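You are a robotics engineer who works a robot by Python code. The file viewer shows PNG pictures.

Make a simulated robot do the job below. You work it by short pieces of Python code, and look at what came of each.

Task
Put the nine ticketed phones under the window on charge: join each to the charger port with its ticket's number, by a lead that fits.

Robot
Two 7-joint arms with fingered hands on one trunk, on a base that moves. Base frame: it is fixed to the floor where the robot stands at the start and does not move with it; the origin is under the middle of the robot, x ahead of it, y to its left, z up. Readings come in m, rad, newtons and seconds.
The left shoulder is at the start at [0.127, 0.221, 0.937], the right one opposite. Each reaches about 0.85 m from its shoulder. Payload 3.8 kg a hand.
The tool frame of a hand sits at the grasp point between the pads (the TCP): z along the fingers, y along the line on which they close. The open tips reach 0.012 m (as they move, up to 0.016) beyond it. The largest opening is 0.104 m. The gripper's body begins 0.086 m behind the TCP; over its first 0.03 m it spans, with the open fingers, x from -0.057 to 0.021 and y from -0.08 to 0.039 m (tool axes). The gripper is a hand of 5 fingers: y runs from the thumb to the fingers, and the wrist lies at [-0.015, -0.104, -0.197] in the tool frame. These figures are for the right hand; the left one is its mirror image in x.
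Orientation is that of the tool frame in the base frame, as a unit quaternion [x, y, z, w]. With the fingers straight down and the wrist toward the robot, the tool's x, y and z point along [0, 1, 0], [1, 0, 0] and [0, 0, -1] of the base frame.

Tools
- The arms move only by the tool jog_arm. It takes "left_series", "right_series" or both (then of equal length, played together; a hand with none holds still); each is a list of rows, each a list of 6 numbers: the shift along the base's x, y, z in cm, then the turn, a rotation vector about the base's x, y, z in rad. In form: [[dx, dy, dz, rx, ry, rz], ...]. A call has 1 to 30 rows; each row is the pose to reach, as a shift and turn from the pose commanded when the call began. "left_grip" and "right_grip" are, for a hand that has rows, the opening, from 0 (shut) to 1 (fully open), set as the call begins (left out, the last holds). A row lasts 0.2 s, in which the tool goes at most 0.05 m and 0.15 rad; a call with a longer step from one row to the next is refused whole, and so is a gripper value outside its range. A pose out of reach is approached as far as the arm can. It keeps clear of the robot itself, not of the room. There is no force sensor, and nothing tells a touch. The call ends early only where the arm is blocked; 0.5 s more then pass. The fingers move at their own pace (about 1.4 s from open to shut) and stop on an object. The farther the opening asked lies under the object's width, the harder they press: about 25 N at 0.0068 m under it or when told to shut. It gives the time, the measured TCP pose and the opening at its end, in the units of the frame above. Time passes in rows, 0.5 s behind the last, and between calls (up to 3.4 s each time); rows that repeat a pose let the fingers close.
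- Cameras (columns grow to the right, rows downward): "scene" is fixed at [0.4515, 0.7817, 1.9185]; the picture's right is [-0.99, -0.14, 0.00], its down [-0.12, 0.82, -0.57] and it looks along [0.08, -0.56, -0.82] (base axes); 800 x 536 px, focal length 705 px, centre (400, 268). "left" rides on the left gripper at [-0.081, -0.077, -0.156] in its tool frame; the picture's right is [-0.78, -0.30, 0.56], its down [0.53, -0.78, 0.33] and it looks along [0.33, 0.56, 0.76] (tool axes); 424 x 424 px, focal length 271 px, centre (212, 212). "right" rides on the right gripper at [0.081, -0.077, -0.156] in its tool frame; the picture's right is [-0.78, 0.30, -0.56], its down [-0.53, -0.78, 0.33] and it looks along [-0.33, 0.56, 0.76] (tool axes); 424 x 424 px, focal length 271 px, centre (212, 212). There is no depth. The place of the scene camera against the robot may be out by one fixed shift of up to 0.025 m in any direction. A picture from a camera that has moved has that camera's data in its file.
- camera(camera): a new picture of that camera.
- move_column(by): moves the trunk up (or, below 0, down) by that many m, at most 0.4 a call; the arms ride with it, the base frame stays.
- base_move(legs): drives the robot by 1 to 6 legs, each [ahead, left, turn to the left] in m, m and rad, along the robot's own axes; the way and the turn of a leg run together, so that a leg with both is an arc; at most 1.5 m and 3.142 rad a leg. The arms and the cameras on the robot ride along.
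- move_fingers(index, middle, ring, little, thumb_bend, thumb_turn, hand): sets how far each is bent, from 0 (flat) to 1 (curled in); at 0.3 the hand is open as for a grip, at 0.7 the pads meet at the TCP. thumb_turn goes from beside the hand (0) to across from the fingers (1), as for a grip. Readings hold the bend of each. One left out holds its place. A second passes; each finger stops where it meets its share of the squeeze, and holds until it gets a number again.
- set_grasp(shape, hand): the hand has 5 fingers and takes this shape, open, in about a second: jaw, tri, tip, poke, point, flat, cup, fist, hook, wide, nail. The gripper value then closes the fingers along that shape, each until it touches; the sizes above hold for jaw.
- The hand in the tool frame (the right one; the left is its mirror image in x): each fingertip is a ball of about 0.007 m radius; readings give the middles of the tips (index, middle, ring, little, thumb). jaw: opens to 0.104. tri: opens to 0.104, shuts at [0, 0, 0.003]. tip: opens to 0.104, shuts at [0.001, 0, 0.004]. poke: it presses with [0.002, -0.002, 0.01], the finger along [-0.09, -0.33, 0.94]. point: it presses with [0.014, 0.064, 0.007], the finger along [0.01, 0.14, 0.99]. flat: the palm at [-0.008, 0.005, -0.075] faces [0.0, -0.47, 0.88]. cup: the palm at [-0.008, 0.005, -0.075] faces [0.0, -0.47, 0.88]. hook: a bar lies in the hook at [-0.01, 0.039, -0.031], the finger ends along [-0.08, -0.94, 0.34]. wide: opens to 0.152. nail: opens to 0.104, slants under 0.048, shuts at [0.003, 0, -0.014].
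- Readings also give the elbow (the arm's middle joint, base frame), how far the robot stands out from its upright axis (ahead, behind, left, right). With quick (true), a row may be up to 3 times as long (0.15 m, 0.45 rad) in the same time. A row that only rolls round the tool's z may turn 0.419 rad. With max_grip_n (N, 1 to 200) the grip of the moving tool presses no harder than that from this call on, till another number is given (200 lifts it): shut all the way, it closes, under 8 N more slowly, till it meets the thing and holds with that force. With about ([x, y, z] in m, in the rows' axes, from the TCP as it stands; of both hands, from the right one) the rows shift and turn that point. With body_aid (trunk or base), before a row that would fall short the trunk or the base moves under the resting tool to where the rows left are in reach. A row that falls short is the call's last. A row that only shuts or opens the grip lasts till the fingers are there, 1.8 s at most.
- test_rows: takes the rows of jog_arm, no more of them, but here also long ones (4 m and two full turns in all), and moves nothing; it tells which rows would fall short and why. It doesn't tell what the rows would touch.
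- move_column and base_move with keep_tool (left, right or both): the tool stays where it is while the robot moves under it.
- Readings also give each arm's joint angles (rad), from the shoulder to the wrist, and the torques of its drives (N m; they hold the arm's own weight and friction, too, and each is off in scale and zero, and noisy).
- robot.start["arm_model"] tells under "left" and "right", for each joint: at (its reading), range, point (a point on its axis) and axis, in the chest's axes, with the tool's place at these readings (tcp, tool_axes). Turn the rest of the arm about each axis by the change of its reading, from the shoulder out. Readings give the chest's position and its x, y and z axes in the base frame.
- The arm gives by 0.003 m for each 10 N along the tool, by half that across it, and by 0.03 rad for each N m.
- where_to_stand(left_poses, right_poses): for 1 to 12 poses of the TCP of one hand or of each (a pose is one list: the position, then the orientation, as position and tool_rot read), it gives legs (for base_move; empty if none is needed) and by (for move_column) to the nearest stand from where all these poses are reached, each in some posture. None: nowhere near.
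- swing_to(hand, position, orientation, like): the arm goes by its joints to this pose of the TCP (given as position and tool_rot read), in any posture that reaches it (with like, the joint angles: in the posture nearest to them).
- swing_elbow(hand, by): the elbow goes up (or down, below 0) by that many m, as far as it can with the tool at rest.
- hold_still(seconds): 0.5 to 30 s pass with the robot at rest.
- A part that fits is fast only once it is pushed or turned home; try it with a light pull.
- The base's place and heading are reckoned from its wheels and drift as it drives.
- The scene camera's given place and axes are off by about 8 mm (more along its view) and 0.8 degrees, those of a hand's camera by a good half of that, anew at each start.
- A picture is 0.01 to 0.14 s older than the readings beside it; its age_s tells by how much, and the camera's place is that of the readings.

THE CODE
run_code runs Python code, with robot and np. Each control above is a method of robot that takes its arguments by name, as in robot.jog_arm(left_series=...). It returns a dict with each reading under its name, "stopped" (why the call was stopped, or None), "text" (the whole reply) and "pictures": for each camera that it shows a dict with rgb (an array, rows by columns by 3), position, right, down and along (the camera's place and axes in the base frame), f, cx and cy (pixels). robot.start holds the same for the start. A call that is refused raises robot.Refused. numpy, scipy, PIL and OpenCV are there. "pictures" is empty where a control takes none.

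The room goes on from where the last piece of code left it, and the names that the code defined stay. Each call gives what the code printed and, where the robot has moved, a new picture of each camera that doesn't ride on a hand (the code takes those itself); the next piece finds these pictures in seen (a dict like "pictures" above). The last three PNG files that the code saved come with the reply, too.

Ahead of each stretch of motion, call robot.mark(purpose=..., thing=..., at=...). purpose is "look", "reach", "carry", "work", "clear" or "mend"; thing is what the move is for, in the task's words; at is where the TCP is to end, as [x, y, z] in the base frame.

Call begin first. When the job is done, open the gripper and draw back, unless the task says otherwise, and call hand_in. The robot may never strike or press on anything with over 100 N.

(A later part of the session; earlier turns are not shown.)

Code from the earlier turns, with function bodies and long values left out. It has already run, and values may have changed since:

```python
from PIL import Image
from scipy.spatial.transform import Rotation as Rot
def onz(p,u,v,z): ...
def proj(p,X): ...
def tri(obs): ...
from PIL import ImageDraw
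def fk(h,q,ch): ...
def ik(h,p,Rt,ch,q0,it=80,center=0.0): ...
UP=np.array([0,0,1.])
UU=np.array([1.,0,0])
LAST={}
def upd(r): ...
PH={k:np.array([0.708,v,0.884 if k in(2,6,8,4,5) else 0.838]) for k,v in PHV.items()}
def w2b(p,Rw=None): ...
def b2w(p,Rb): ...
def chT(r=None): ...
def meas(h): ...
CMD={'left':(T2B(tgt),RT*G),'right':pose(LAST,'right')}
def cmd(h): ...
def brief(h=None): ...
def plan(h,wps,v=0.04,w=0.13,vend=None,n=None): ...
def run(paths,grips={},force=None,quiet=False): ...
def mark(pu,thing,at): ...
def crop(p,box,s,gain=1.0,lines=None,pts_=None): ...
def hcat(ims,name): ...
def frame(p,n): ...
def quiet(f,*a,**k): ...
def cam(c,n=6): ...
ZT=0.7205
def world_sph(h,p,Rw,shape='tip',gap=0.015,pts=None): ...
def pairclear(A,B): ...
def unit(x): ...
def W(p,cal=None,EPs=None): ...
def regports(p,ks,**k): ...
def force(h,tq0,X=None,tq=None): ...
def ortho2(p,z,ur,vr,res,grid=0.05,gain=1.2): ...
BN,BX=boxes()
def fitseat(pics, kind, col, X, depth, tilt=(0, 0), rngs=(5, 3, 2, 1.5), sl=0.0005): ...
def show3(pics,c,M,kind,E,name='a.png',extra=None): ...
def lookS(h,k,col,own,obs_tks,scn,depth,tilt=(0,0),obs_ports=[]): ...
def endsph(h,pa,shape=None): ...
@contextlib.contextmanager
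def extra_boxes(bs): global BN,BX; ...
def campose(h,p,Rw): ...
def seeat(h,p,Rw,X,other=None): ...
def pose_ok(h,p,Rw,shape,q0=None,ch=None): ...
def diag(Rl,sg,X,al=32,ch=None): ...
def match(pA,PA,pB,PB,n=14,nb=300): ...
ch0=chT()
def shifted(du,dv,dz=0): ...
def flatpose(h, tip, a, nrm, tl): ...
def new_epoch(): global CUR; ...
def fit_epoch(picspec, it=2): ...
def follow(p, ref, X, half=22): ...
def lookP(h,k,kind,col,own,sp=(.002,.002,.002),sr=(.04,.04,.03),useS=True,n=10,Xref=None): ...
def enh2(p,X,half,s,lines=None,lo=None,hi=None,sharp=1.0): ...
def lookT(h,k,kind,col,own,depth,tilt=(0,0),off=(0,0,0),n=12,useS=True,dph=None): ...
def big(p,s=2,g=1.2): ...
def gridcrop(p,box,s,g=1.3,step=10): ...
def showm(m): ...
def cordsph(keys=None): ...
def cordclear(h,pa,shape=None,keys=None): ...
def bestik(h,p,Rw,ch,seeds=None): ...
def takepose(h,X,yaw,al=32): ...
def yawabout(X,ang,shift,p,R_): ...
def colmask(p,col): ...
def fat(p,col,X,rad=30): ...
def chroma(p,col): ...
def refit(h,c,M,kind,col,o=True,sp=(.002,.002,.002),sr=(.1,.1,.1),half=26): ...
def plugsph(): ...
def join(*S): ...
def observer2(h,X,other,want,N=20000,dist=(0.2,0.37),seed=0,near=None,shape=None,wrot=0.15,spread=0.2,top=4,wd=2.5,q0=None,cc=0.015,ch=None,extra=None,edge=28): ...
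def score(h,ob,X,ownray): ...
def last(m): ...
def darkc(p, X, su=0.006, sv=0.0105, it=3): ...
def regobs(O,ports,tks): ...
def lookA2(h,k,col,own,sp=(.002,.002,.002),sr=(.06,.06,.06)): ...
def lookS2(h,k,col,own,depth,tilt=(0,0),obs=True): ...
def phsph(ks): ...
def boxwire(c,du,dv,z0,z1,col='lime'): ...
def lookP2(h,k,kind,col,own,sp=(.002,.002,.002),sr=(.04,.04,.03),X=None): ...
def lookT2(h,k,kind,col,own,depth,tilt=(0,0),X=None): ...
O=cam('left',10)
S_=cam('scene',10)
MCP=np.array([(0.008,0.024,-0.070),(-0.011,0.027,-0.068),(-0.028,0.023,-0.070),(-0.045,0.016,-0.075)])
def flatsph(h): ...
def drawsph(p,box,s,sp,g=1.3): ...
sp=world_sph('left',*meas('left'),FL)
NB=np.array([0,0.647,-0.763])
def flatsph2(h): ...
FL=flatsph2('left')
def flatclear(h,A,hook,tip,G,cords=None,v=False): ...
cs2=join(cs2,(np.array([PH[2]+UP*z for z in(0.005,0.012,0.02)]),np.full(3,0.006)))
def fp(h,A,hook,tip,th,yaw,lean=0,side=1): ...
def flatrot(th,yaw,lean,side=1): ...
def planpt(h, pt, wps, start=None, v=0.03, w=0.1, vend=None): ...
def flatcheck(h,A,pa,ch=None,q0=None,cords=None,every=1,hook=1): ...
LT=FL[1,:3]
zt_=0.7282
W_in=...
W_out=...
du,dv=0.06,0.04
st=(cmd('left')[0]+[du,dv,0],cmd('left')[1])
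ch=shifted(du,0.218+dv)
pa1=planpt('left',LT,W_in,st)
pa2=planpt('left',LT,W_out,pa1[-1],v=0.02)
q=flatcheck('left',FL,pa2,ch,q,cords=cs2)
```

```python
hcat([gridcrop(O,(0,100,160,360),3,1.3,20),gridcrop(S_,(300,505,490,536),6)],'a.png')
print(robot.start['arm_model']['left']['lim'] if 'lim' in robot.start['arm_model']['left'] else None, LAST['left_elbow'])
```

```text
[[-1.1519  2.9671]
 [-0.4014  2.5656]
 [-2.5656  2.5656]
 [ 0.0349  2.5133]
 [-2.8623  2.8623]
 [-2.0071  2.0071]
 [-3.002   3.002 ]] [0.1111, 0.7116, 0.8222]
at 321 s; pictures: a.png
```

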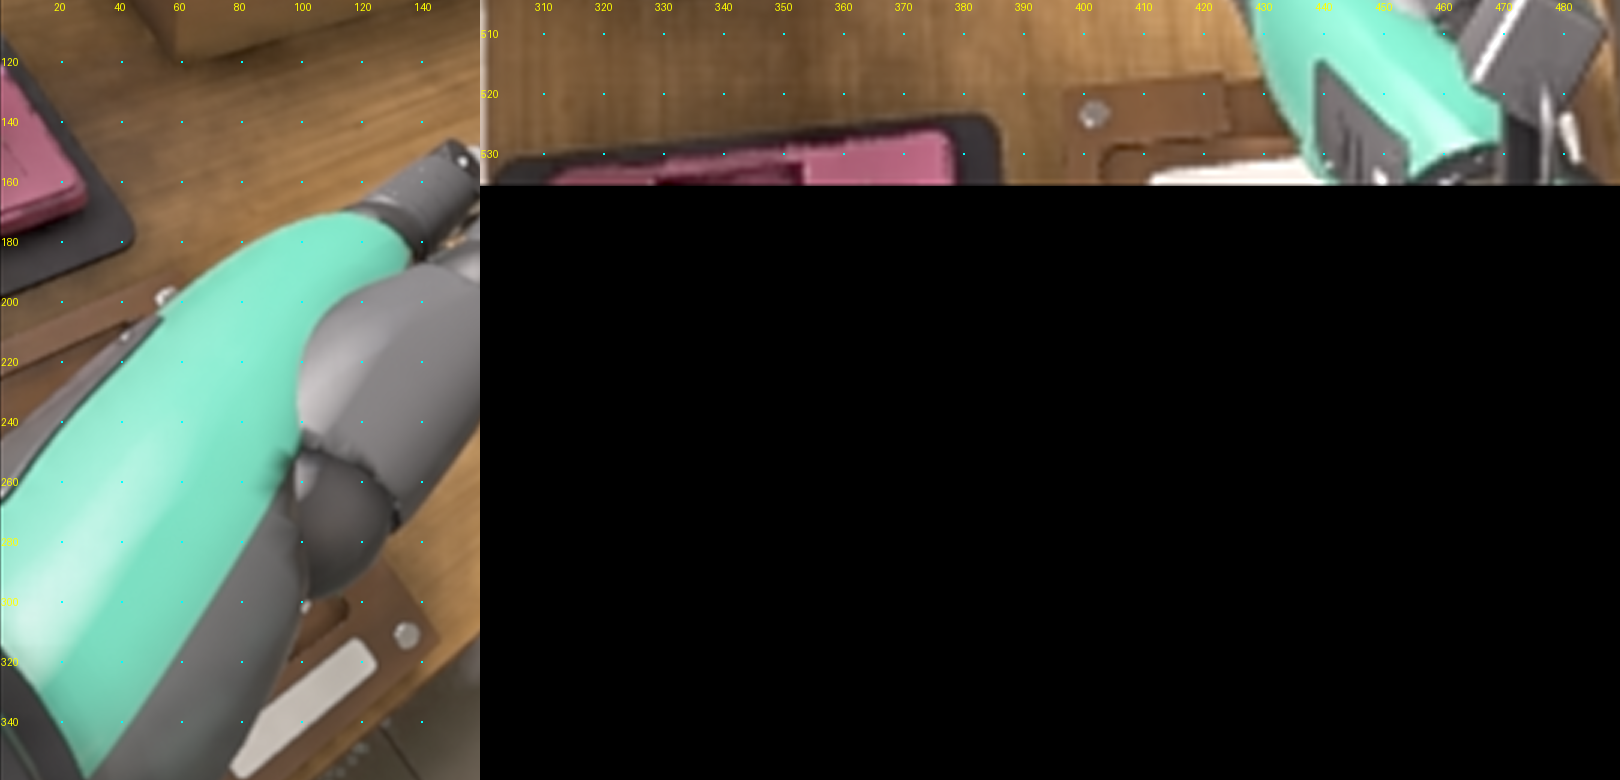

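```python
quiet(regobs,O,[5,6,7,8],[1])
print('pink top',tri([(W(O),27,162),(W(S_),377,527)]));print('mat',tri([(W(O),43,178),(W(S_),385,525)]));print('screw',tri([(W(O),55,198),(W(S_),401.5,523.5)]))
p,G=pa2[1]
for dz in(0,0.08):
  ch=shifted(du,0.218+dv,dz);q=np.array([1.5,0.4,-0.9,1.2,-1.2,1.3,-2.7])
  for k in range(9):
    q,e,m,pts=ik('left',p,G,ch,q,30,0);print(dz,'e%.3f m%.2f'%(e,m),np.round(q,2),'elbow',np.round(pts[3],3),'wrist',np.round(pts[5],3))
    x,Rm,pts,ax=fk('left',q,ch);J=np.vstack([np.cross(ax,x-pts).T,ax.T]);nv=np.linalg.svd(J)[2][-1]
    if fk('left',q+nv*0.01,ch)[2][3][2]<pts[3][2]: nv=-nv
    q=q+nv*0.3
```

```text
pink top (array([0.6437, 0.3405, 0.7413]), [array([-0.6,  0.4]), array([-0.1, -0.3])])
mat (array([0.6305, 0.3343, 0.7266]), [array([-0.8,  0.5]), array([-0.1, -0.5])])
screw (array([0.6034, 0.3384, 0.7397]), [array([-0.5,  0.4]), array([-0.1, -0.4])])
0 e0.000 m0.13 [ 1.46  0.28 -0.82  1.01 -1.12  1.23 -2.88] elbow [0.445 0.539 0.809] wrist [0.747 0.409 0.837]
0 e0.000 m0.08 [ 1.54  0.34 -1.01  1.01 -0.93  1.16 -2.92] elbow [0.451 0.553 0.828] wrist [0.747 0.409 0.837]
0 e0.000 m0.02 [ 1.63  0.38 -1.2   1.01 -0.74  1.09 -2.99] elbow [0.455 0.562 0.848] wrist [0.747 0.409 0.837]
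0 e0.002 m0.00 [ 1.66  0.39 -1.27  1.01 -0.67  1.08 -3.  ] elbow [0.457 0.564 0.855] wrist [0.747 0.409 0.837]
0 e0.003 m0.00 [ 1.67  0.39 -1.28  1.01 -0.66  1.07 -3.  ] elbow [0.457 0.565 0.856] wrist [0.747 0.409 0.837]
0 e0.004 m0.00 [ 1.67  0.39 -1.28  1.01 -0.66  1.07 -3.  ] elbow [0.457 0.565 0.856] wrist [0.747 0.409 0.837]
0 e0.004 m0.00 [ 1.67  0.39 -1.28  1.01 -0.66  1.07 -3.  ] elbow [0.457 0.565 0.856] wrist [0.747 0.409 0.837]
0 e0.004 m0.00 [ 1.67  0.39 -1.28  1.01 -0.66  1.07 -3.  ] elbow [0.457 0.565 0.856] wrist [0.747 0.409 0.837]
0 e0.004 m0.00 [ 1.67  0.39 -1.28  1.01 -0.66  1.07 -3.  ] elbow [0.457 0.565 0.856] wrist [0.747 0.409 0.837]
0.08 e0.015 m0.00 [ 1.35  0.17 -0.71  0.83 -1.24  1.28 -3.  ] elbow [0.435 0.511 0.862] wrist [0.747 0.409 0.837]
0.08 e0.016 m0.00 [ 1.36  0.18 -0.74  0.83 -1.21  1.27 -3.  ] elbow [0.436 0.513 0.864] wrist [0.747 0.409 0.837]
0.08 e0.016 m0.00 [ 1.36  0.19 -0.75  0.83 -1.19  1.26 -3.  ] elbow [0.436 0.514 0.865] wrist [0.747 0.409 0.837]
0.08 e0.016 m0.00 [ 1.37  0.19 -0.76  0.83 -1.18  1.26 -3.  ] elbow [0.436 0.515 0.865] wrist [0.747 0.409 0.837]
0.08 e0.017 m0.00 [ 1.37  0.19 -0.76  0.83 -1.18  1.26 -3.  ] elbow [0.436 0.515 0.865] wrist [0.747 0.409 0.837]
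0.08 e0.017 m0.00 [ 1.37  0.19 -0.76  0.83 -1.18  1.26 -3.  ] elbow [0.436 0.515 0.865] wrist [0.747 0.409 0.837]
0.08 e0.017 m0.00 [ 1.37  0.19 -0.76  0.83 -1.18  1.26 -3.  ] elbow [0.436 0.515 0.865] wrist [0.747 0.409 0.837]
0.08 e0.017 m0.00 [ 1.37  0.19 -0.76  0.83 -1.18  1.26 -3.  ] elbow [0.436 0.515 0.865] wrist [0.747 0.409 0.837]
0.08 e0.017 m0.00 [ 1.37  0.19 -0.76  0.83 -1.18  1.26 -3.  ] elbow [0.436 0.515 0.865] wrist [0.747 0.409 0.837]
at 321 s; pictures: none, as the robot has not moved
```

```python
BX[BN.index('other')][[2,5]]=[0.333,0.743];FL[35,3]=0.021
def bestatt(tip,prior,wt=0.0002):
    res=[]
    for th in range(max(12,prior[0]-12),min(43,prior[0]+13),2):
        for yaw in range(prior[1]-12,prior[1]+13,3):
            for lean in range(prior[2]-15,prior[2]+16,3):
                m,lo=flatclear('left',FL,1,tip,flatrot(th,yaw,lean),cs2)
                if lo>0.001: res.append((min(m,0.014)-wt*np.linalg.norm([th-prior[0],yaw-prior[1],lean-prior[2]]),round(m,4),th,yaw,lean))
    res.sort(reverse=True);return res[0][1:]
for tip,pr in[((0.745,0.335,0.766),(20,18,10)),((0.762,0.30,0.752),(18,12,10)),((0.767,0.26,0.742),(16,10,8)),((0.768,0.215,0.737),(16,10,6)),((0.768,0.187,0.736),(16,10,6)),((0.768,0.187,0.7282),(16,10,6)),((0.766,0.24,0.7282),(22,14,6)),((0.757,0.28,0.7282),(30,24,8)),((0.748,0.30,0.7282),(36,40,8)),((0.735,0.305,0.7282),(38,55,0)),((0.705,0.307,0.7282),(38,72,0)),((0.67,0.305,0.7282),(38,72,0))]:
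    print(tip,bestatt(tip,pr))
p,G=pa2[1];p2_,G2_=pa2[22]
for du_,dv_,dz_ in[(0.06,0.26,0),(0.06,0.26,0.04),(0.08,0.26,0.04),(0.06,0.32,0.04),(0.08,0.32,0.04),(0.1,0.3,0.05),(0.08,0.22,0.04)]:
    ch=shifted(du_,dv_,dz_);q,e,m,pts=ik('left',p,G,ch,[1.5,0.4,-0.9,1.2,-1.2,1.3,-2.7],50,0.3);q2,e2,m2,pts2=ik('left',p2_,G2_,ch,[1.0,1,-0.6,2.2,-1.8,1.3,-1.7],50,0.3);print(du_,dv_,dz_,'m%.2f'%m,np.round(pts[3],3),'| e%.3f m%.2f'%(e2,m2),np.round(q2,1))
```

```text
(0.745, 0.335, 0.766) (np.float64(0.0155), 20, 18, 10)
(0.762, 0.3, 0.752) (np.float64(0.0143), 16, 12, 13)
(0.767, 0.26, 0.742) (np.float64(0.0152), 14, 13, 11)
(0.768, 0.215, 0.737) (np.float64(0.0111), 12, 10, 6)
(0.768, 0.187, 0.736) (np.float64(0.0077), 14, 10, 0)
(0.768, 0.187, 0.7282) (np.float64(0.0068), 16, 10, 0)
(0.766, 0.24, 0.7282) (np.float64(0.014), 16, 11, 9)
(0.757, 0.28, 0.7282) (np.float64(0.0116), 30, 24, 8)
(0.748, 0.3, 0.7282) (np.float64(0.009), 42, 37, 11)
(0.735, 0.305, 0.7282) (np.float64(0.0068), 40, 55, 6)
(0.705, 0.307, 0.7282) (np.float64(0.0115), 42, 81, 0)
(0.67, 0.305, 0.7282) (np.float64(0.0117), 38, 84, -6)
0.06 0.26 0 m0.14 [0.444 0.533 0.803] | e0.000 m0.03 [ 1.5  0.8 -1.2  2.5 -2.7  1.4 -0.3]
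0.06 0.26 0.04 m0.05 [0.438 0.525 0.831] | e0.000 m0.03 [ 1.3  0.8 -1.2  2.5 -2.8  1.3 -0.3]
0.08 0.26 0.04 m0.11 [0.446 0.54  0.816] | e0.000 m0.00 [ 1.4  0.8 -1.3  2.5 -2.9  1.3 -0.3]
0.06 0.32 0.04 m0.04 [0.448 0.548 0.842] | e0.000 m0.07 [ 1.7  0.6 -1.6  2.3 -2.8  1.4 -0.1]
0.08 0.32 0.04 m0.12 [0.457 0.565 0.825] | e0.000 m0.07 [ 1.8  0.6 -1.7  2.4 -2.8  1.4  0. ]
0.1 0.3 0.05 m0.15 [0.46  0.57  0.815] | e0.000 m0.00 [ 1.7  0.7 -1.7  2.5 -2.9  1.4  0.1]
0.08 0.22 0.04 m0.10 [0.438 0.521 0.813] | e0.035 m0.00 [ 1.   0.9 -1.   2.5 -2.8  1.3 -0.4]
at 321 s; pictures: none, as the robot has not moved
```

```python
mark('reach','blue lead behind the rack',(0.68,0.21,0.78))
upd(robot.base_move(legs=[[0.07,0.06,0.0]]));new_epoch();brief()
O=cam('left',10);P=cam('right',10)
fit_epoch([(P,[8,4,9,5,3],[]),(O,[2,1],[])]);print(chT()[0]-ch0[0])
FL=flatsph2('left');FL[35,3]=0.021;LT=FL[1,:3];print(FL[:5])
W_in=[((0.71,0.36,0.776),flatrot(25,19,7)),((0.747,0.335,0.765),flatrot(20,17,10)),((0.762,0.30,0.752),flatrot(16,12,12))]
pa1=planpt('left',LT,W_in,v=0.025);q=flatcheck('left',FL,pa1,cords=cs2)
hcat([big(O),big(P)],'h.png')
```

```text
left at [0.5522 0.3587 0.8337] off mm [0. 0. 0.] mrad [0. 0. 0.] gap 0.0 idx [-0.0125  0.0958 -0.0252] thb [-0.0402  0.0573 -0.0467] q [ 1.18  0.95 -0.56  1.97 -1.2   1.3  -2.36] tq [11.37  4.21  7.91  1.78  0.54 -0.8  -0.16]
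right at [0.6474 0.0093 0.9208] off mm [0. 0. 0.] mrad [0. 0. 0.] gap 0.0183 idx [0.0002 0.0171 0.003 ] thb [ 0.0004 -0.0173  0.0024] q [ 2.68  1.15 -2.05  2.44 -2.46  1.78 -0.01] tq [ 8.14 -4.75  6.34 -1.07 -0.86  0.26 -0.05]
EP [-0.0001  0.0044  0.0027] [('left', ('tk', 2), [-0.0, 0.0])]
[ 0.068   0.2797 -0.0008]
[[ 0.0332  0.097  -0.0234  0.0075]
 [ 0.0549  0.0748 -0.0353  0.0075]
 [ 0.0111  0.1059 -0.0181  0.0075]
 [-0.0125  0.0958 -0.0252  0.0075]
 [-0.0402  0.0573 -0.0467  0.0075]]
0 [0.645 0.376 0.779] e0.000 m0.58  cord 105
1 [0.668 0.373 0.779] e0.000 m0.60  cord 95
2 [0.691 0.366 0.777] e0.000 m0.56  cord 89
3 [0.714 0.359 0.776] e0.000 m0.51  cord 86
4 [0.734 0.347 0.771] e0.000 m0.41  cord 81
5 [0.75  0.331 0.763] e0.000 m0.30 other 13(1) cord 74
6 [0.759 0.311 0.756] e0.000 m0.19 table 13(50) other 5(50) cord 67
7 [0.762 0.3   0.752] e0.000 m0.14 table 8(50) other -1(50) cord 63
at 323 s; pictures: scene, h.png
```

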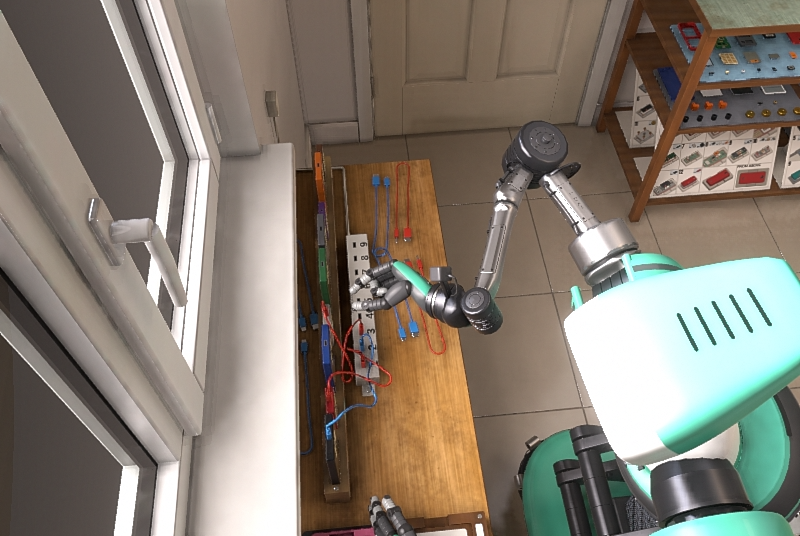

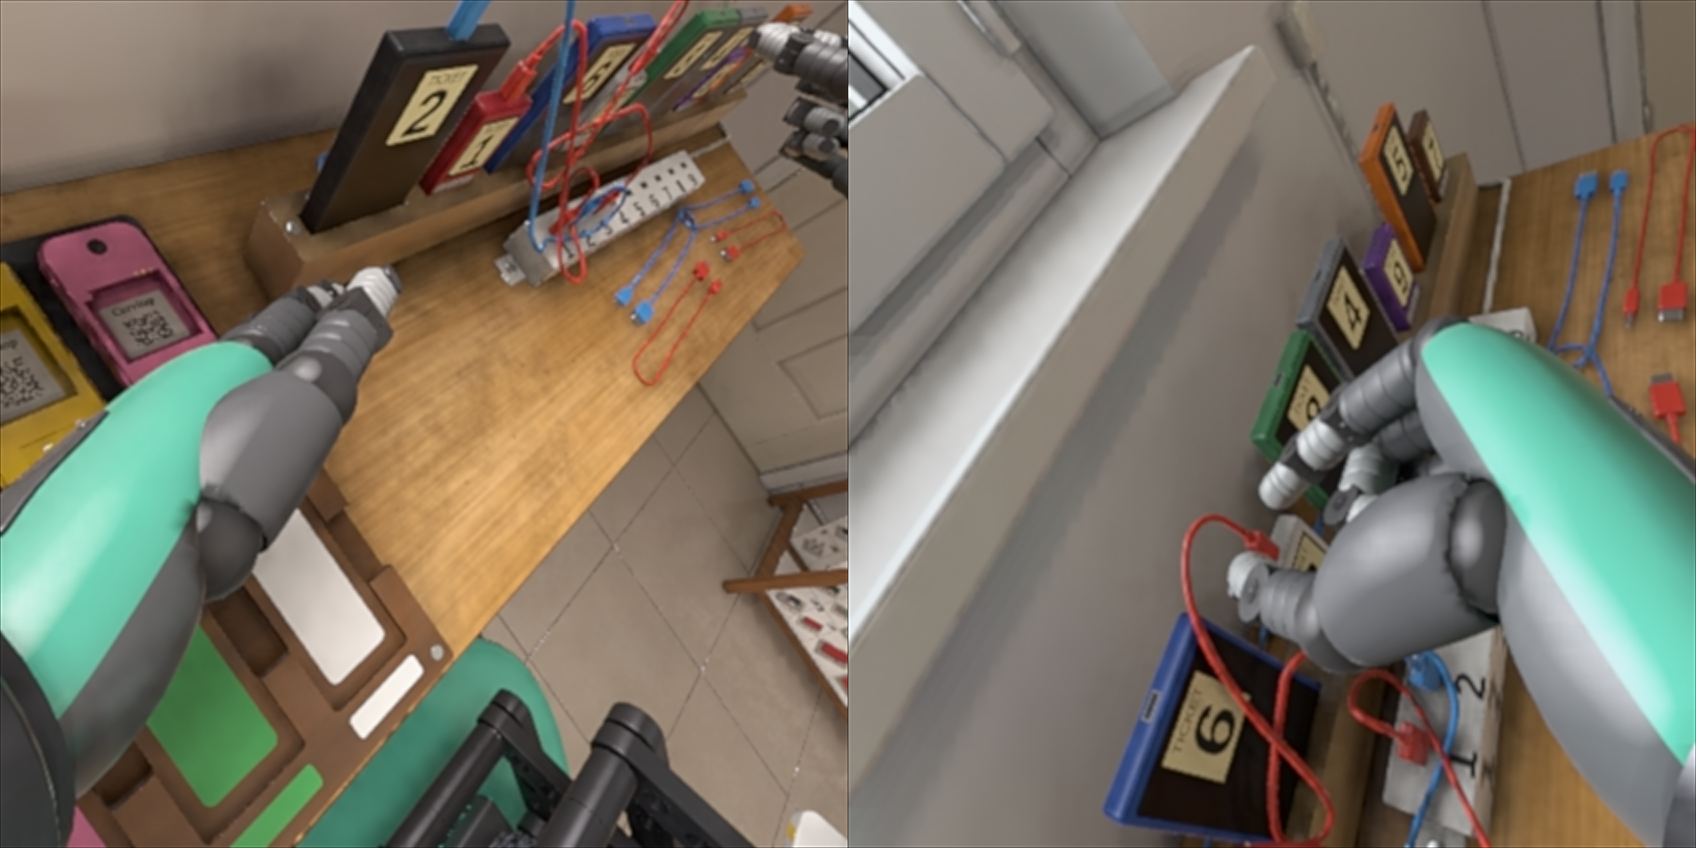

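```python
def elbowmax(h,p,G,ch,q,mm=0.06):
    best=None
    for k in range(25):
        q,e,m,pts=ik(h,p,G,ch,q,20,0)
        if e<5e-4 and m>mm: best=(round(pts[3][2],3),round(pts[3][0],3))
        elif best: break
        x,Rm,pts,ax=fk(h,q,ch);J=np.vstack([np.cross(ax,x-pts).T,ax.T]);nv=np.linalg.svd(J)[2][-1]
        if fk(h,q+nv*0.01,ch)[2][3][2]<pts[3][2]: nv=-nv
        q=q+nv*0.1
    return best
for tip,pr in[((0.745,0.335,0.766),(24,20,6)),((0.762,0.30,0.752),(20,14,8)),((0.767,0.26,0.742),(18,12,6)),((0.770,0.215,0.737),(16,10,4)),((0.772,0.187,0.736),(16,10,2)),((0.772,0.187,0.7282),(16,10,2)),((0.768,0.24,0.7282),(22,14,6)),((0.757,0.28,0.7282),(30,24,8)),((0.748,0.30,0.7282),(36,40,8)),((0.735,0.305,0.7282),(38,55,0)),((0.705,0.307,0.7282),(38,72,0)),((0.67,0.305,0.7282),(38,72,0))]:
    b=bestatt(tip,pr,0.0003);G=flatrot(*b[1:]);p=np.array(tip)-G.apply(LT);print(tip,b,[elbowmax('left',p,G,shifted(0.068,0.28,dz),np.array([1.3,0.3,-0.5,1.2,-1.5,1.3,-2.6])) for dz in(0,0.05)])
```

```text
(0.745, 0.335, 0.766) (np.float64(0.0155), 24, 20, 6) [(np.float64(0.945), np.float64(0.406)), (np.float64(0.951), np.float64(0.405))]
(0.762, 0.3, 0.752) (np.float64(0.0142), 18, 14, 8) [(np.float64(0.856), np.float64(0.423)), (np.float64(0.856), np.float64(0.412))]
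(0.767, 0.26, 0.742) (np.float64(0.0153), 16, 12, 9) [(np.float64(0.825), np.float64(0.433)), (np.float64(0.816), np.float64(0.415))]
(0.77, 0.215, 0.737) (np.float64(0.008), 14, 7, 7) [(np.float64(0.802), np.float64(0.446)), None]
(0.772, 0.187, 0.736) (np.float64(0.0054), 14, 7, 5) [(np.float64(0.818), np.float64(0.457)), None]
(0.772, 0.187, 0.7282) (np.float64(0.0053), 18, 7, 5) [(np.float64(0.838), np.float64(0.464)), (np.float64(0.824), np.float64(0.439))]
(0.768, 0.24, 0.7282) (np.float64(0.0123), 18, 11, 6) [(np.float64(0.843), np.float64(0.446)), (np.float64(0.832), np.float64(0.429))]
(0.757, 0.28, 0.7282) (np.float64(0.0133), 30, 21, 5) [(np.float64(0.975), np.float64(0.445)), (np.float64(0.984), np.float64(0.448))]
(0.748, 0.3, 0.7282) (np.float64(0.0085), 38, 40, 8) [(np.float64(1.014), np.float64(0.433)), (np.float64(1.037), np.float64(0.442))]
(0.735, 0.305, 0.7282) (np.float64(0.0075), 38, 55, 3) [(np.float64(1.045), np.float64(0.428)), (np.float64(1.057), np.float64(0.441))]
(0.705, 0.307, 0.7282) (np.float64(0.0114), 36, 75, -3) [(np.float64(1.025), np.float64(0.437)), (np.float64(1.035), np.float64(0.448))]
(0.67, 0.305, 0.7282) (np.float64(0.0137), 38, 84, -6) [(np.float64(1.058), np.float64(0.439)), (np.float64(1.114), np.float64(0.449))]
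at 323 s; pictures: none, as the robot has not moved
```

```python
BX[BN.index('wall')][0]=0.802
W_in=[((0.71,0.358,0.776),flatrot(28,20,4)),((0.747,0.333,0.765),flatrot(24,19,6)),((0.762,0.30,0.752),flatrot(19,14,8))]
pa1=planpt('left',LT,W_in,v=0.025,vend=0.012);q=flatcheck('left',FL,pa1,cords=cs2,every=2)
run({'left':pa1})
def elb(h): print('elbow',np.round(b2w(np.array(LAST[h+'_elbow']),Rot.identity())[0],3))
elb('left');tqF=np.array(LAST['left_joint torques'])
O=cam('left',10);S_=cam('scene',10);sp=world_sph('left',*meas('left'),FL)
hcat([big(O,2,1.4),crop(S_,(270,400,400,536),6,1.4)],'h.png')
```

```text
0 [0.644 0.376 0.779] e0.000 m0.58  cord 105
2 [0.687 0.366 0.778] e0.000 m0.65  cord 90
4 [0.727 0.35  0.773] e0.000 m0.58  cord 78
6 [0.755 0.32  0.76 ] e0.000 m0.39 other 14(1) cord 69
8 [0.762 0.3   0.752] e0.000 m0.27 table 14(50) sill 14(35) other 3(50) cord 63
left at [0.6762 0.2981 0.8028] off mm [-1.6  0.7 -1.7] mrad [2. 1. 1.] gap 0.0 idx [-0.0125  0.0958 -0.0252] thb [-0.0397  0.0558 -0.0467] q [ 1.31  0.52 -0.65  1.37 -1.23  1.27 -2.73] tq [14.89  1.73  7.45  4.13  0.97 -0.44 -0.21]
elbow [0.412 0.632 0.788]
at 325 s; pictures: scene, h.png
```

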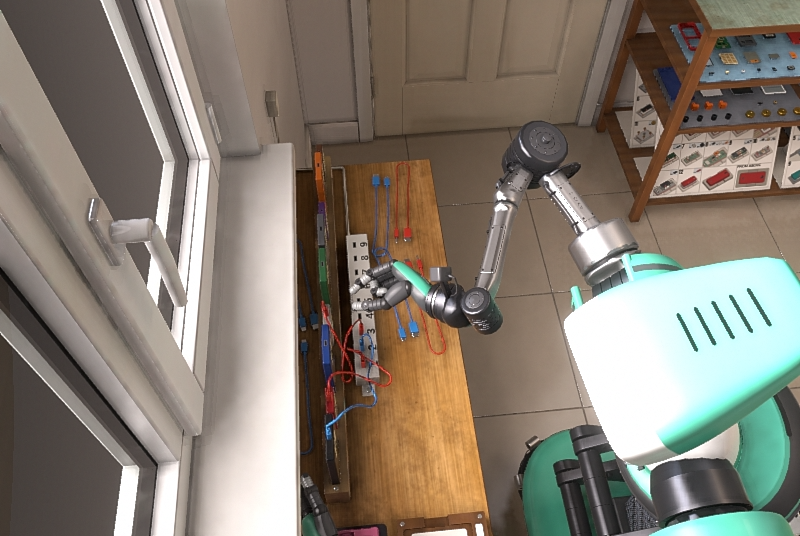

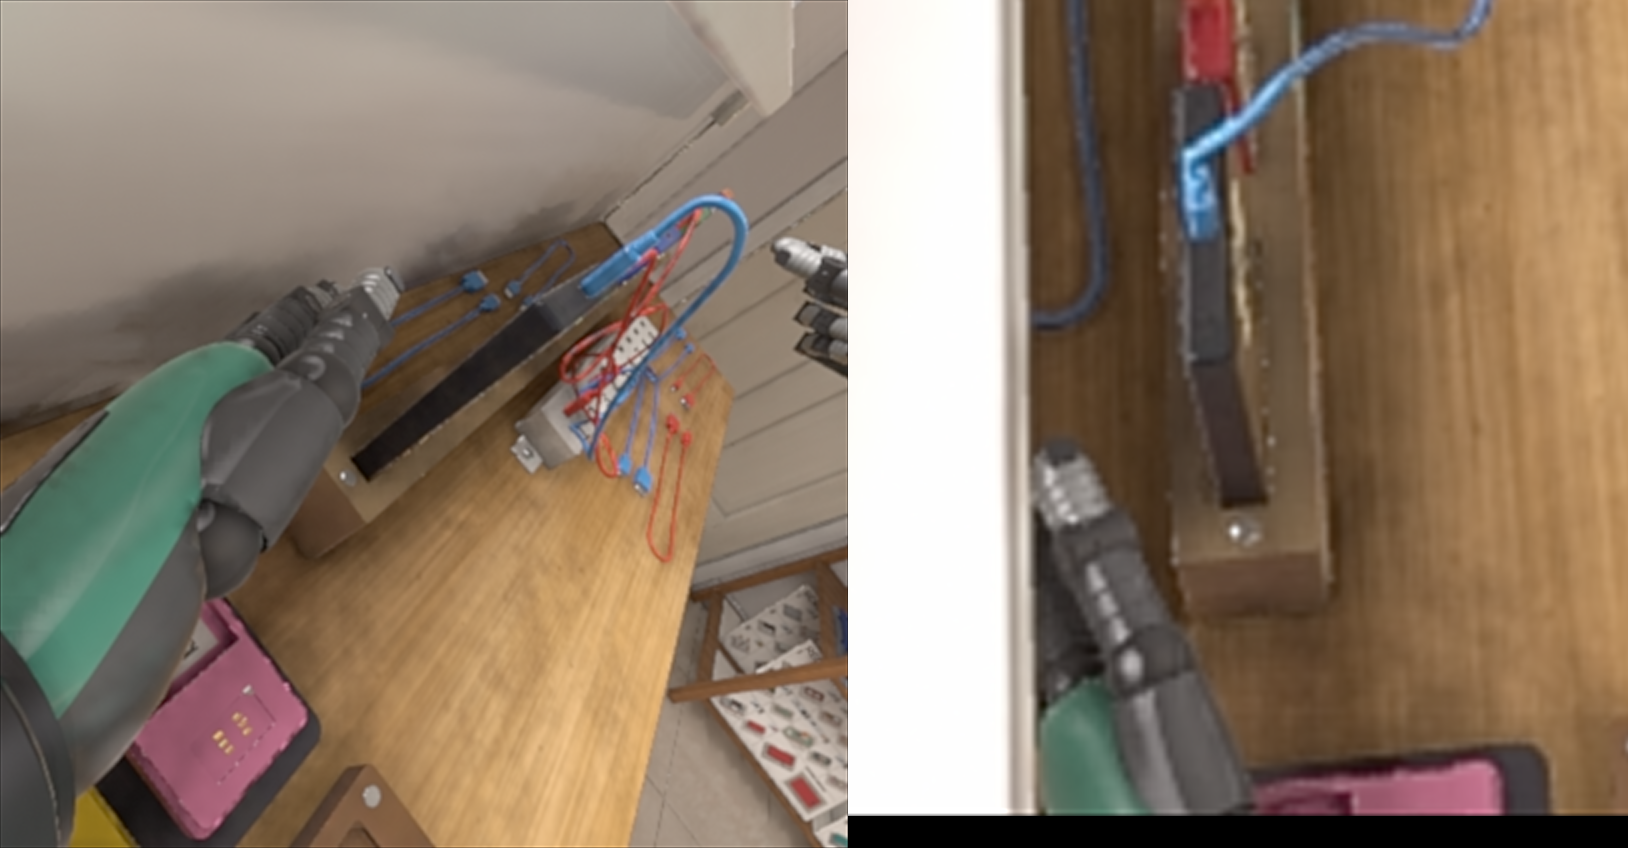

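```python
OBR=O;ortho2(O,ZT+0.002,(0.70,0.82),(-0.5,0.12),0.0004,0.02,1.8).save('b.png')
upd(robot.swing_elbow(hand='left',by=0.05));brief('left');elb('left')
W_in=[((0.768,0.26,0.743),flatrot(18,11,8)),((0.771,0.215,0.7385),flatrot(17,8,6))]
pa1=planpt('left',LT,W_in,v=0.02,vend=0.01);q=flatcheck('left',FL,pa1,cords=cs2,every=2)
W_2=[((0.772,0.187,0.7365),flatrot(17,7,5)),((0.772,0.185,0.7282),flatrot(18,7,5))]
pa2=planpt('left',LT,W_2,pa1[-1],v=0.01);q=flatcheck('left',FL,pa2,q0=q,cords=cs2)
```

```text
left at [0.6765 0.2985 0.803 ] off mm [-1.3  1.2 -1.5] mrad [ 2.  4. -1.] gap 0.0 idx [-0.0125  0.0958 -0.0252] thb [-0.0397  0.0558 -0.0467] q [ 1.52  0.67 -1.03  1.37 -0.9   1.09 -2.84] tq [15.28  1.36  8.84  2.9   0.73 -0.48 -0.12]
elbow [0.421 0.664 0.837]
0 [0.764 0.291 0.75 ] e0.000 m0.17 sill 12(35) other 16(18) cord 60
2 [0.769 0.254 0.742] e0.000 m0.16 wall 16(2) sill 5(35) other 5(50) ph2 17(45) cord 53
4 [0.771 0.22  0.739] e0.000 m0.16 table 17(50) rack 9(29) wall 15(34) sill 1(35) other -3(50) ph2 12(24) cord 50
5 [0.771 0.215 0.738] e0.000 m0.16 table 16(50) rack 9(29) wall 13(34) sill 1(35) other -4(50) ph2 10(24) cord 49
0 [0.771 0.21  0.738] e0.000 m0.16 table 15(50) rack 10(29) wall 12(34) sill 1(35) other -5(50) ph2 9(24) cord 47
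1 [0.772 0.201 0.738] e0.000 m0.16 table 15(50) rack 9(30) wall 10(34) sill 1(35) other -5(50) ph2 8(24) cord 45
2 [0.772 0.192 0.738] e0.000 m0.16 table 16(17) rack 8(30) wall 9(34) sill 1(35) other -4(50) ph2 9(24) cord 43
3 [0.772 0.186 0.733] e0.000 m0.16 table 11(17) rack 7(30) wall 7(34) sill 4(35) other -3(50) ph2 8(25) cord 44
4 [0.772 0.185 0.728] e0.000 m0.16 table 7(17) rack 6(30) wall 7(34) sill 7(35) other -3(50) ph2 7(25) cord 46
at 326 s; pictures: scene, b.png
```

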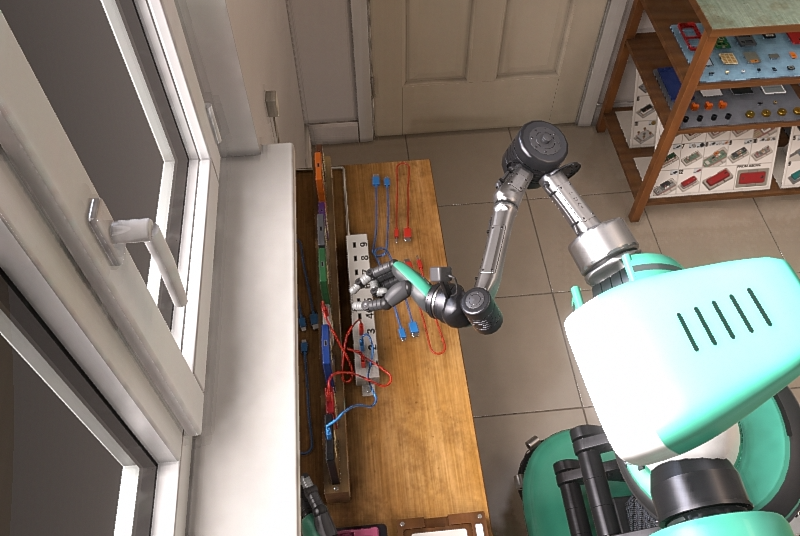

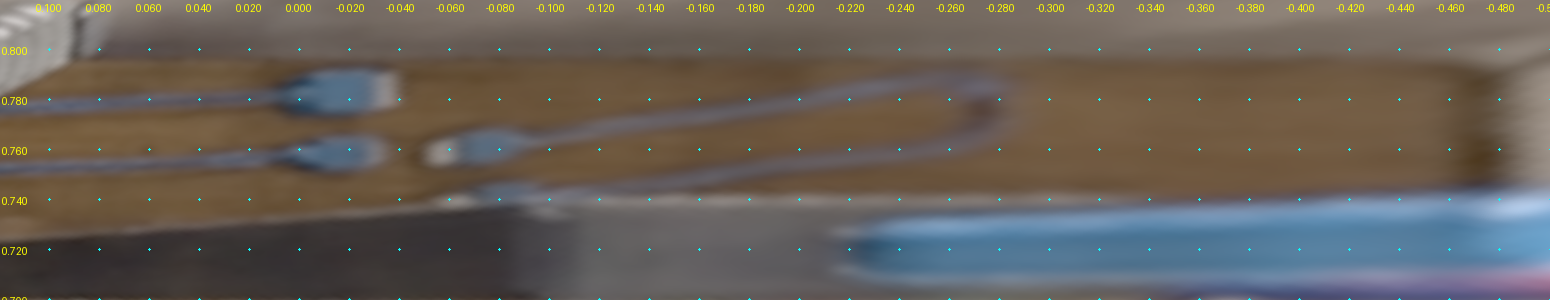

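```python
O=cam('left',12);S_=cam('scene',10);quiet(regports,S_,[7,8,9],sp=0.001,sr=0.0001)
a=ortho2(O,ZT+0.002,(0.72,0.81),(-0.06,0.24),0.0002,0.02,2.0);b=ortho2(S_,ZT+0.002,(0.72,0.78),(-0.06,0.24),0.0002,0.02,1.8)
im=Image.new('RGB',(a.width,a.height+b.height));im.paste(a,(0,0));im.paste(b,(0,a.height));im.save('a.png')
```

```text
at 326 s; pictures: a.png
```

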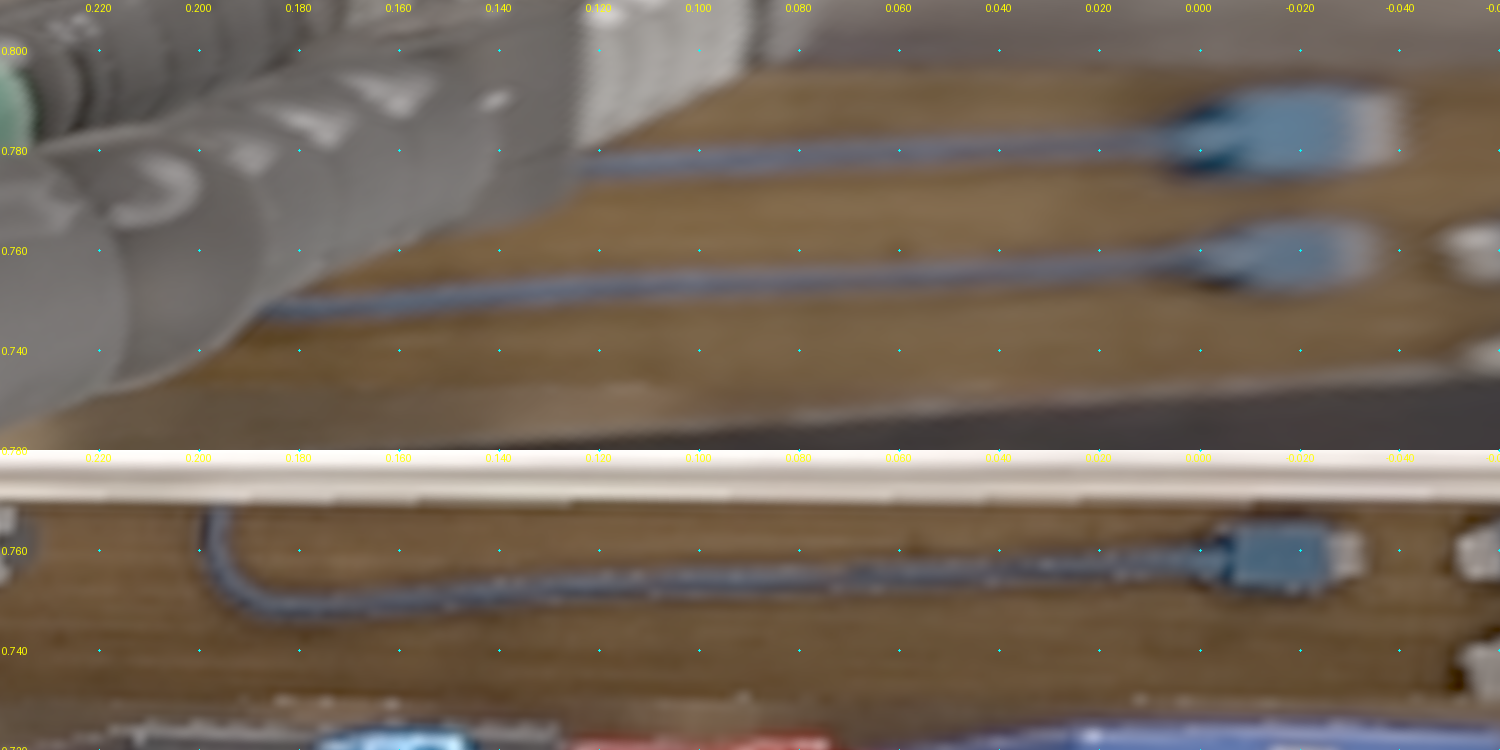

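```python
upd(robot.move_fingers(little=0.11,hand='left'));FL=flatsph2('left');FL[35,3]=0.021;print(FL[:5],LAST['left_bend'])
LT0=LT.copy();LT=FL[1,:3];d_=flatrot(17,7,5).apply(LT-LT0);print(d_)
W_in=[(np.array((0.768,0.26,0.742))+d_*[1,1,0],flatrot(17,11,8)),((0.7705+d_[0],0.215,0.7365),flatrot(16,8,6))]
pa1=planpt('left',LT,W_in,v=0.02,vend=0.01);q=flatcheck('left',FL,pa1,cords=cs2,every=2)
W_2=[((0.7715+d_[0],0.188,0.7355),flatrot(16,7,5)),((0.7715+d_[0],0.185,0.7282),flatrot(17,7,5))]
pa2=planpt('left',LT,W_2,pa1[-1],v=0.01);q=flatcheck('left',FL,pa2,q0=q,cords=cs2)
```

```text
[[ 0.0332  0.097  -0.0234  0.0075]
 [ 0.054   0.0728 -0.0327  0.0075]
 [ 0.0111  0.1059 -0.0181  0.0075]
 [-0.0125  0.0958 -0.0252  0.0075]
 [-0.0397  0.0558 -0.0467  0.0075]] [0.0, 0.0, 0.0, 0.05, 0.7, 0.0]
[-0.0033 -0.0007  0.0005]
0 [0.76 0.29 0.75] e0.000 m0.17 sill 12(35) other 16(18) cord 61
2 [0.765 0.254 0.741] e0.000 m0.15 rack 18(16) wall 16(2) sill 8(35) other 2(50) ph2 17(45) cord 55
4 [0.767 0.22  0.737] e0.000 m0.14 table 13(50) rack 8(29) wall 15(2) sill 6(35) other -6(50) ph2 13(23) cord 52
5 [0.767 0.215 0.736] e0.000 m0.14 table 11(50) rack 8(29) wall 14(34) sill 6(35) other -8(50) ph2 11(24) cord 52
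0 [0.767 0.211 0.736] e0.000 m0.14 table 11(50) rack 8(29) wall 13(34) sill 6(35) other -9(50) ph2 9(24) cord 51
1 [0.768 0.202 0.736] e0.000 m0.14 table 11(50) rack 7(30) wall 11(34) sill 6(35) other -9(50) ph2 7(24) cord 48
2 [0.768 0.193 0.736] e0.000 m0.14 table 12(50) rack 6(30) wall 9(34) sill 6(35) other -8(50) ph2 8(24) cord 47
3 [0.768 0.186 0.732] e0.000 m0.14 table 10(17) rack 5(30) wall 8(34) sill 7(35) other -7(50) ph2 9(25) cord 46
4 [0.768 0.185 0.728] e0.000 m0.14 table 6(17) rack 4(30) wall 8(34) sill 10(35) other -7(50) ph2 8(25) cord 48
at 327 s; pictures: scene
```

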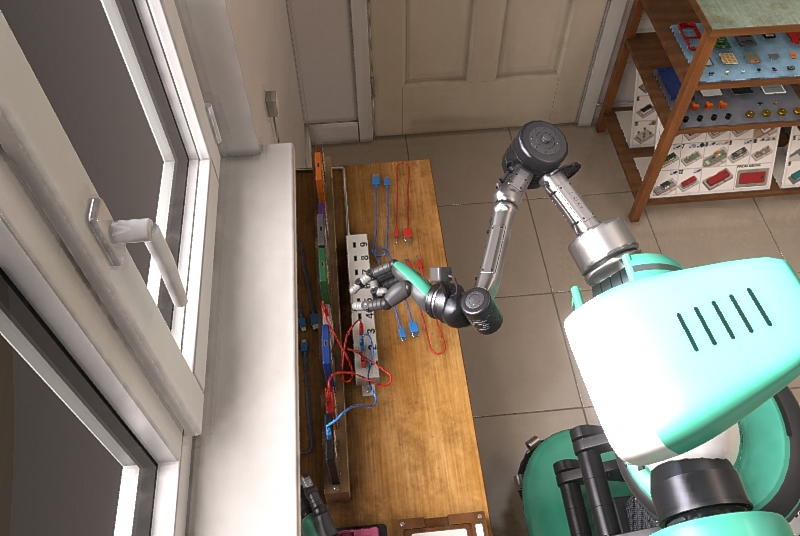

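```python
tqF=np.array(LAST['left_joint torques'])
mark('reach','blue lead behind the rack',pa2[-1][0]);run({'left':pa1});elb('left');print(force('left',tqF),LAST['left_fingertips'][3])
O=cam('left',10);S_=cam('scene',10)
hcat([big(O,2,1.4),crop(S_,(270,400,400,536),6,1.4)],'h.png')
```

```text
left at [0.6874 0.2242 0.7915] off mm [-0.4  0.1  1.2] mrad [-1.  3.  2.] gap 0.0387 idx [-0.0125  0.0958 -0.0252] thb [-0.0397  0.0558 -0.0467] q [ 1.55  0.41 -1.06  1.11 -0.87  1.13 -2.94] tq [16.79 -0.32  8.08  2.64  0.93 -0.32 -0.17]
elbow [0.45  0.591 0.83 ]
(array([0.6, 1.7, 0. ]), array([ 1.29, -0.4 , -0.46, -0.44, -0.01,  0.12, -0.  ])) [0.0523, 0.0704, -0.0298]
at 328 s; pictures: scene, h.png
```

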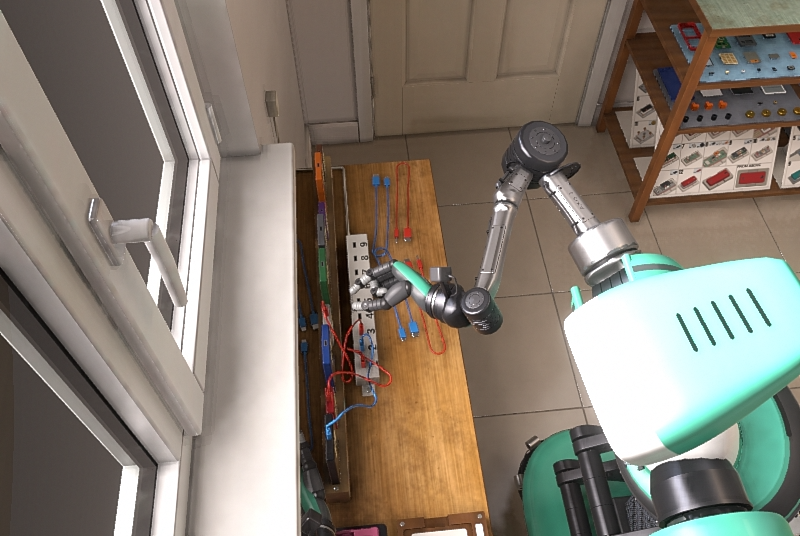

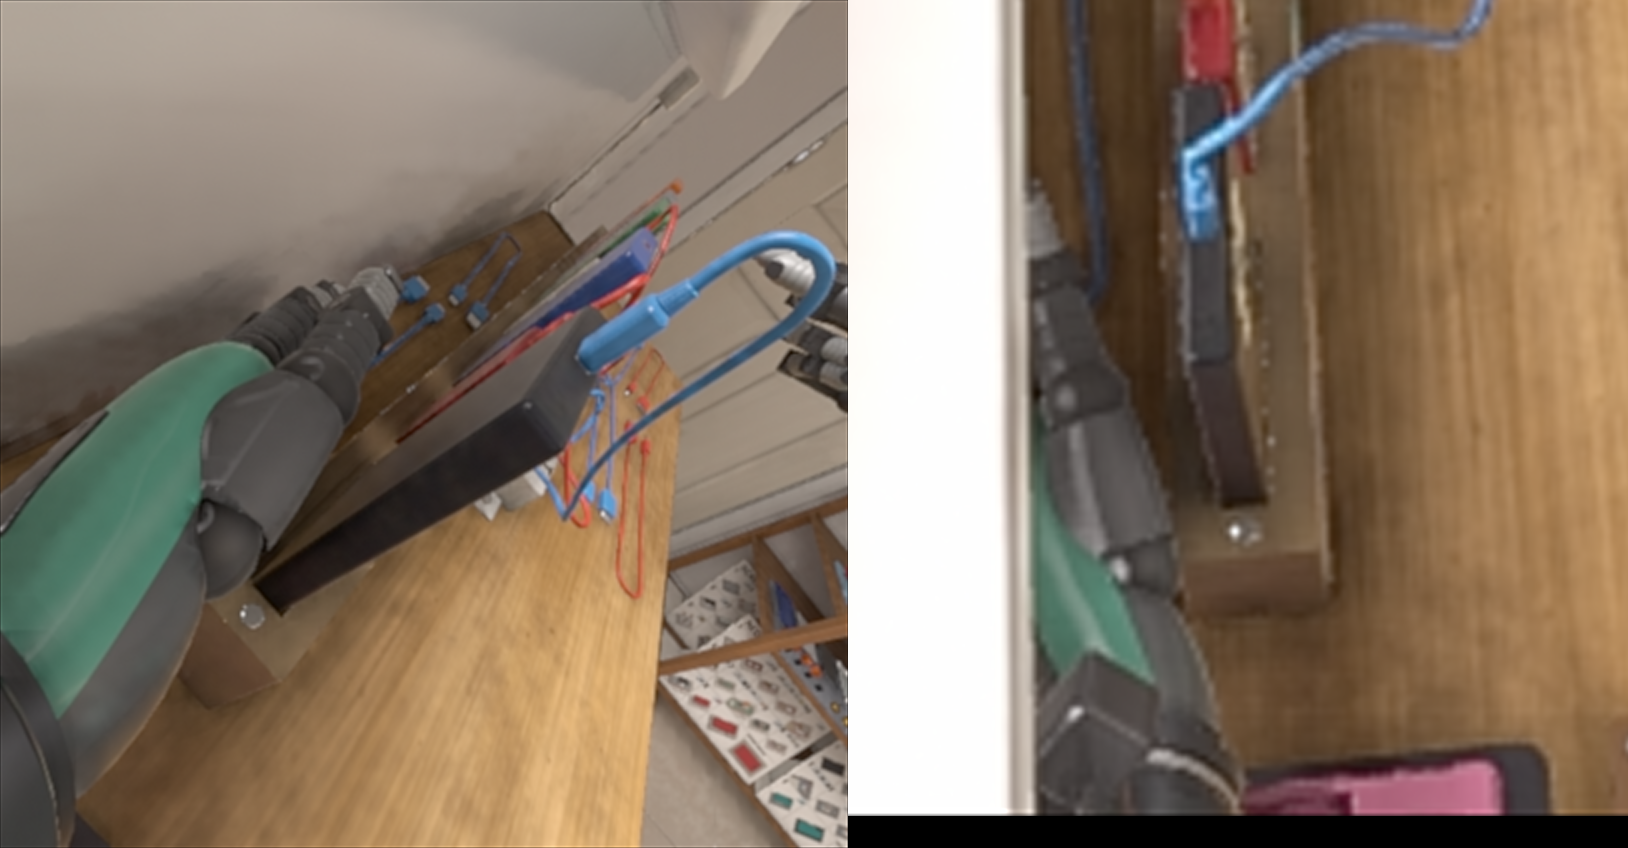

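```python
FL=flatsph2('left');FL[35,3]=0.021;LT=FL[1,:3];zt_=0.7278
print('tip now',cmd('left')[0]+cmd('left')[1].apply(LT))
W_2=[((0.764,0.189,0.7352),flatrot(17,7.5,4)),((0.764,0.186,zt_),flatrot(18,7.5,4))]
pa2=planpt('left',LT,W_2,v=0.01);q=flatcheck('left',FL,pa2,cords=cs2)
W_3=[((0.761,0.24,zt_),flatrot(20,11,6)),((0.754,0.278,zt_),flatrot(30,21,5))]
pa3=planpt('left',LT,W_3,pa2[-1],v=0.015);q=flatcheck('left',FL,pa3,q0=q,cords=cs2)
```

```text
tip now [0.7634 0.214  0.7377]
0 [0.764 0.21  0.738] e0.000 m0.09 table 15(17) rack 8(29) wall 13(34) sill 6(35) other 12(50) ph2 9(24) cord 51
1 [0.764 0.202 0.737] e0.000 m0.12 table 15(17) rack 7(30) wall 12(34) sill 5(35) other 6(50) ph2 8(24) cord 48
2 [0.764 0.193 0.736] e0.000 m0.15 table 14(17) rack 5(30) wall 10(34) sill 5(35) other 3(50) ph2 8(24) cord 47
3 [0.764 0.187 0.732] e0.000 m0.16 table 10(17) rack 4(30) wall 9(34) sill 6(35) other 1(50) ph2 9(25) cord 46
4 [0.764 0.186 0.728] e0.000 m0.17 table 6(17) rack 4(30) wall 9(34) sill 9(35) other -1(50) ph2 8(25) cord 48
0 [0.764 0.193 0.728] e0.000 m0.17 table 6(17) rack 3(30) wall 11(34) sill 9(35) other -3(50) ph2 9(24) cord 51
1 [0.763 0.207 0.728] e0.000 m0.18 table 6(17) rack 6(30) wall 14(2) sill 9(35) other -6(50) ph2 8(24) cord 55
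2 [0.763 0.221 0.728] e0.000 m0.20 table 6(17) rack 6(29) wall 14(2) sill 9(35) other -8(50) ph2 11(24) cord 58
3 [0.761 0.235 0.728] e0.000 m0.22 table 6(17) rack 10(29) wall 15(2) sill 9(35) other -8(50) ph2 13(23) cord 60
4 [0.76  0.249 0.728] e0.000 m0.27 table 7(17) rack 12(16) wall 15(2) sill 9(35) other -6(50) ph2 16(23) cord 63
5 [0.758 0.262 0.728] e0.000 m0.39 table 7(17) rack 13(16) wall 14(2) sill 9(35) other -1(50) ph2 16(45) cord 65
6 [0.755 0.273 0.728] e0.000 m0.52 table 6(0) rack 16(16) wall 13(2) sill 10(35) other 6(50) ph2 16(45) cord 66
7 [0.754 0.278 0.728] e0.000 m0.59 table 5(0) rack 17(18) wall 12(2) sill 11(35) other 10(50) ph2 16(45) cord 66
at 328 s; pictures: none, as the robot has not moved
```

```python
tqF=np.array(LAST['left_joint torques']);run({'left':pa2});elb('left');print(force('left',tqF)[0],'tip',meas('left')[0]+meas('left')[1].apply(LAST['left_fingertips'][3]))
mark('carry','blue lead out from behind the rack',pa3[-1][0]);run({'left':pa3});elb('left');print('tip',meas('left')[0]+meas('left')[1].apply(LAST['left_fingertips'][3]))
O=cam('left',10);S_=cam('scene',10)
hcat([big(O,2,1.4),crop(S_,(270,320,400,536),4,1.4)],'h.png')
```

```text
left at [0.6901 0.1951 0.7852] off mm [-0.3  0.8  1.8] mrad [ 0.  2. -3.] gap 0.0387 idx [-0.0125  0.0958 -0.0252] thb [-0.0397  0.0558 -0.0467] q [ 1.58  0.33 -1.1   1.04 -0.9   1.12 -2.89] tq [17.   -0.33  7.58  3.23  0.93 -0.32 -0.19]
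elbow [0.462 0.571 0.832]
[0.5 0.6 0.2] tip [0.7635 0.1866 0.7294]
left at [0.6829 0.2594 0.7852] off mm [-0.9  1.4  0.4] mrad [ 1. -1.  2.] gap 0.0387 idx [-0.0125  0.0958 -0.0252] thb [-0.0397  0.0558 -0.0467] q [ 1.64  0.66 -1.21  1.46 -1.08  0.93 -2.49] tq [15.37  1.51  9.57  1.86  0.47 -0.54 -0.2 ]
elbow [0.431 0.657 0.859]
tip [0.7529 0.2783 0.728 ]
at 332 s; pictures: scene, h.png
```

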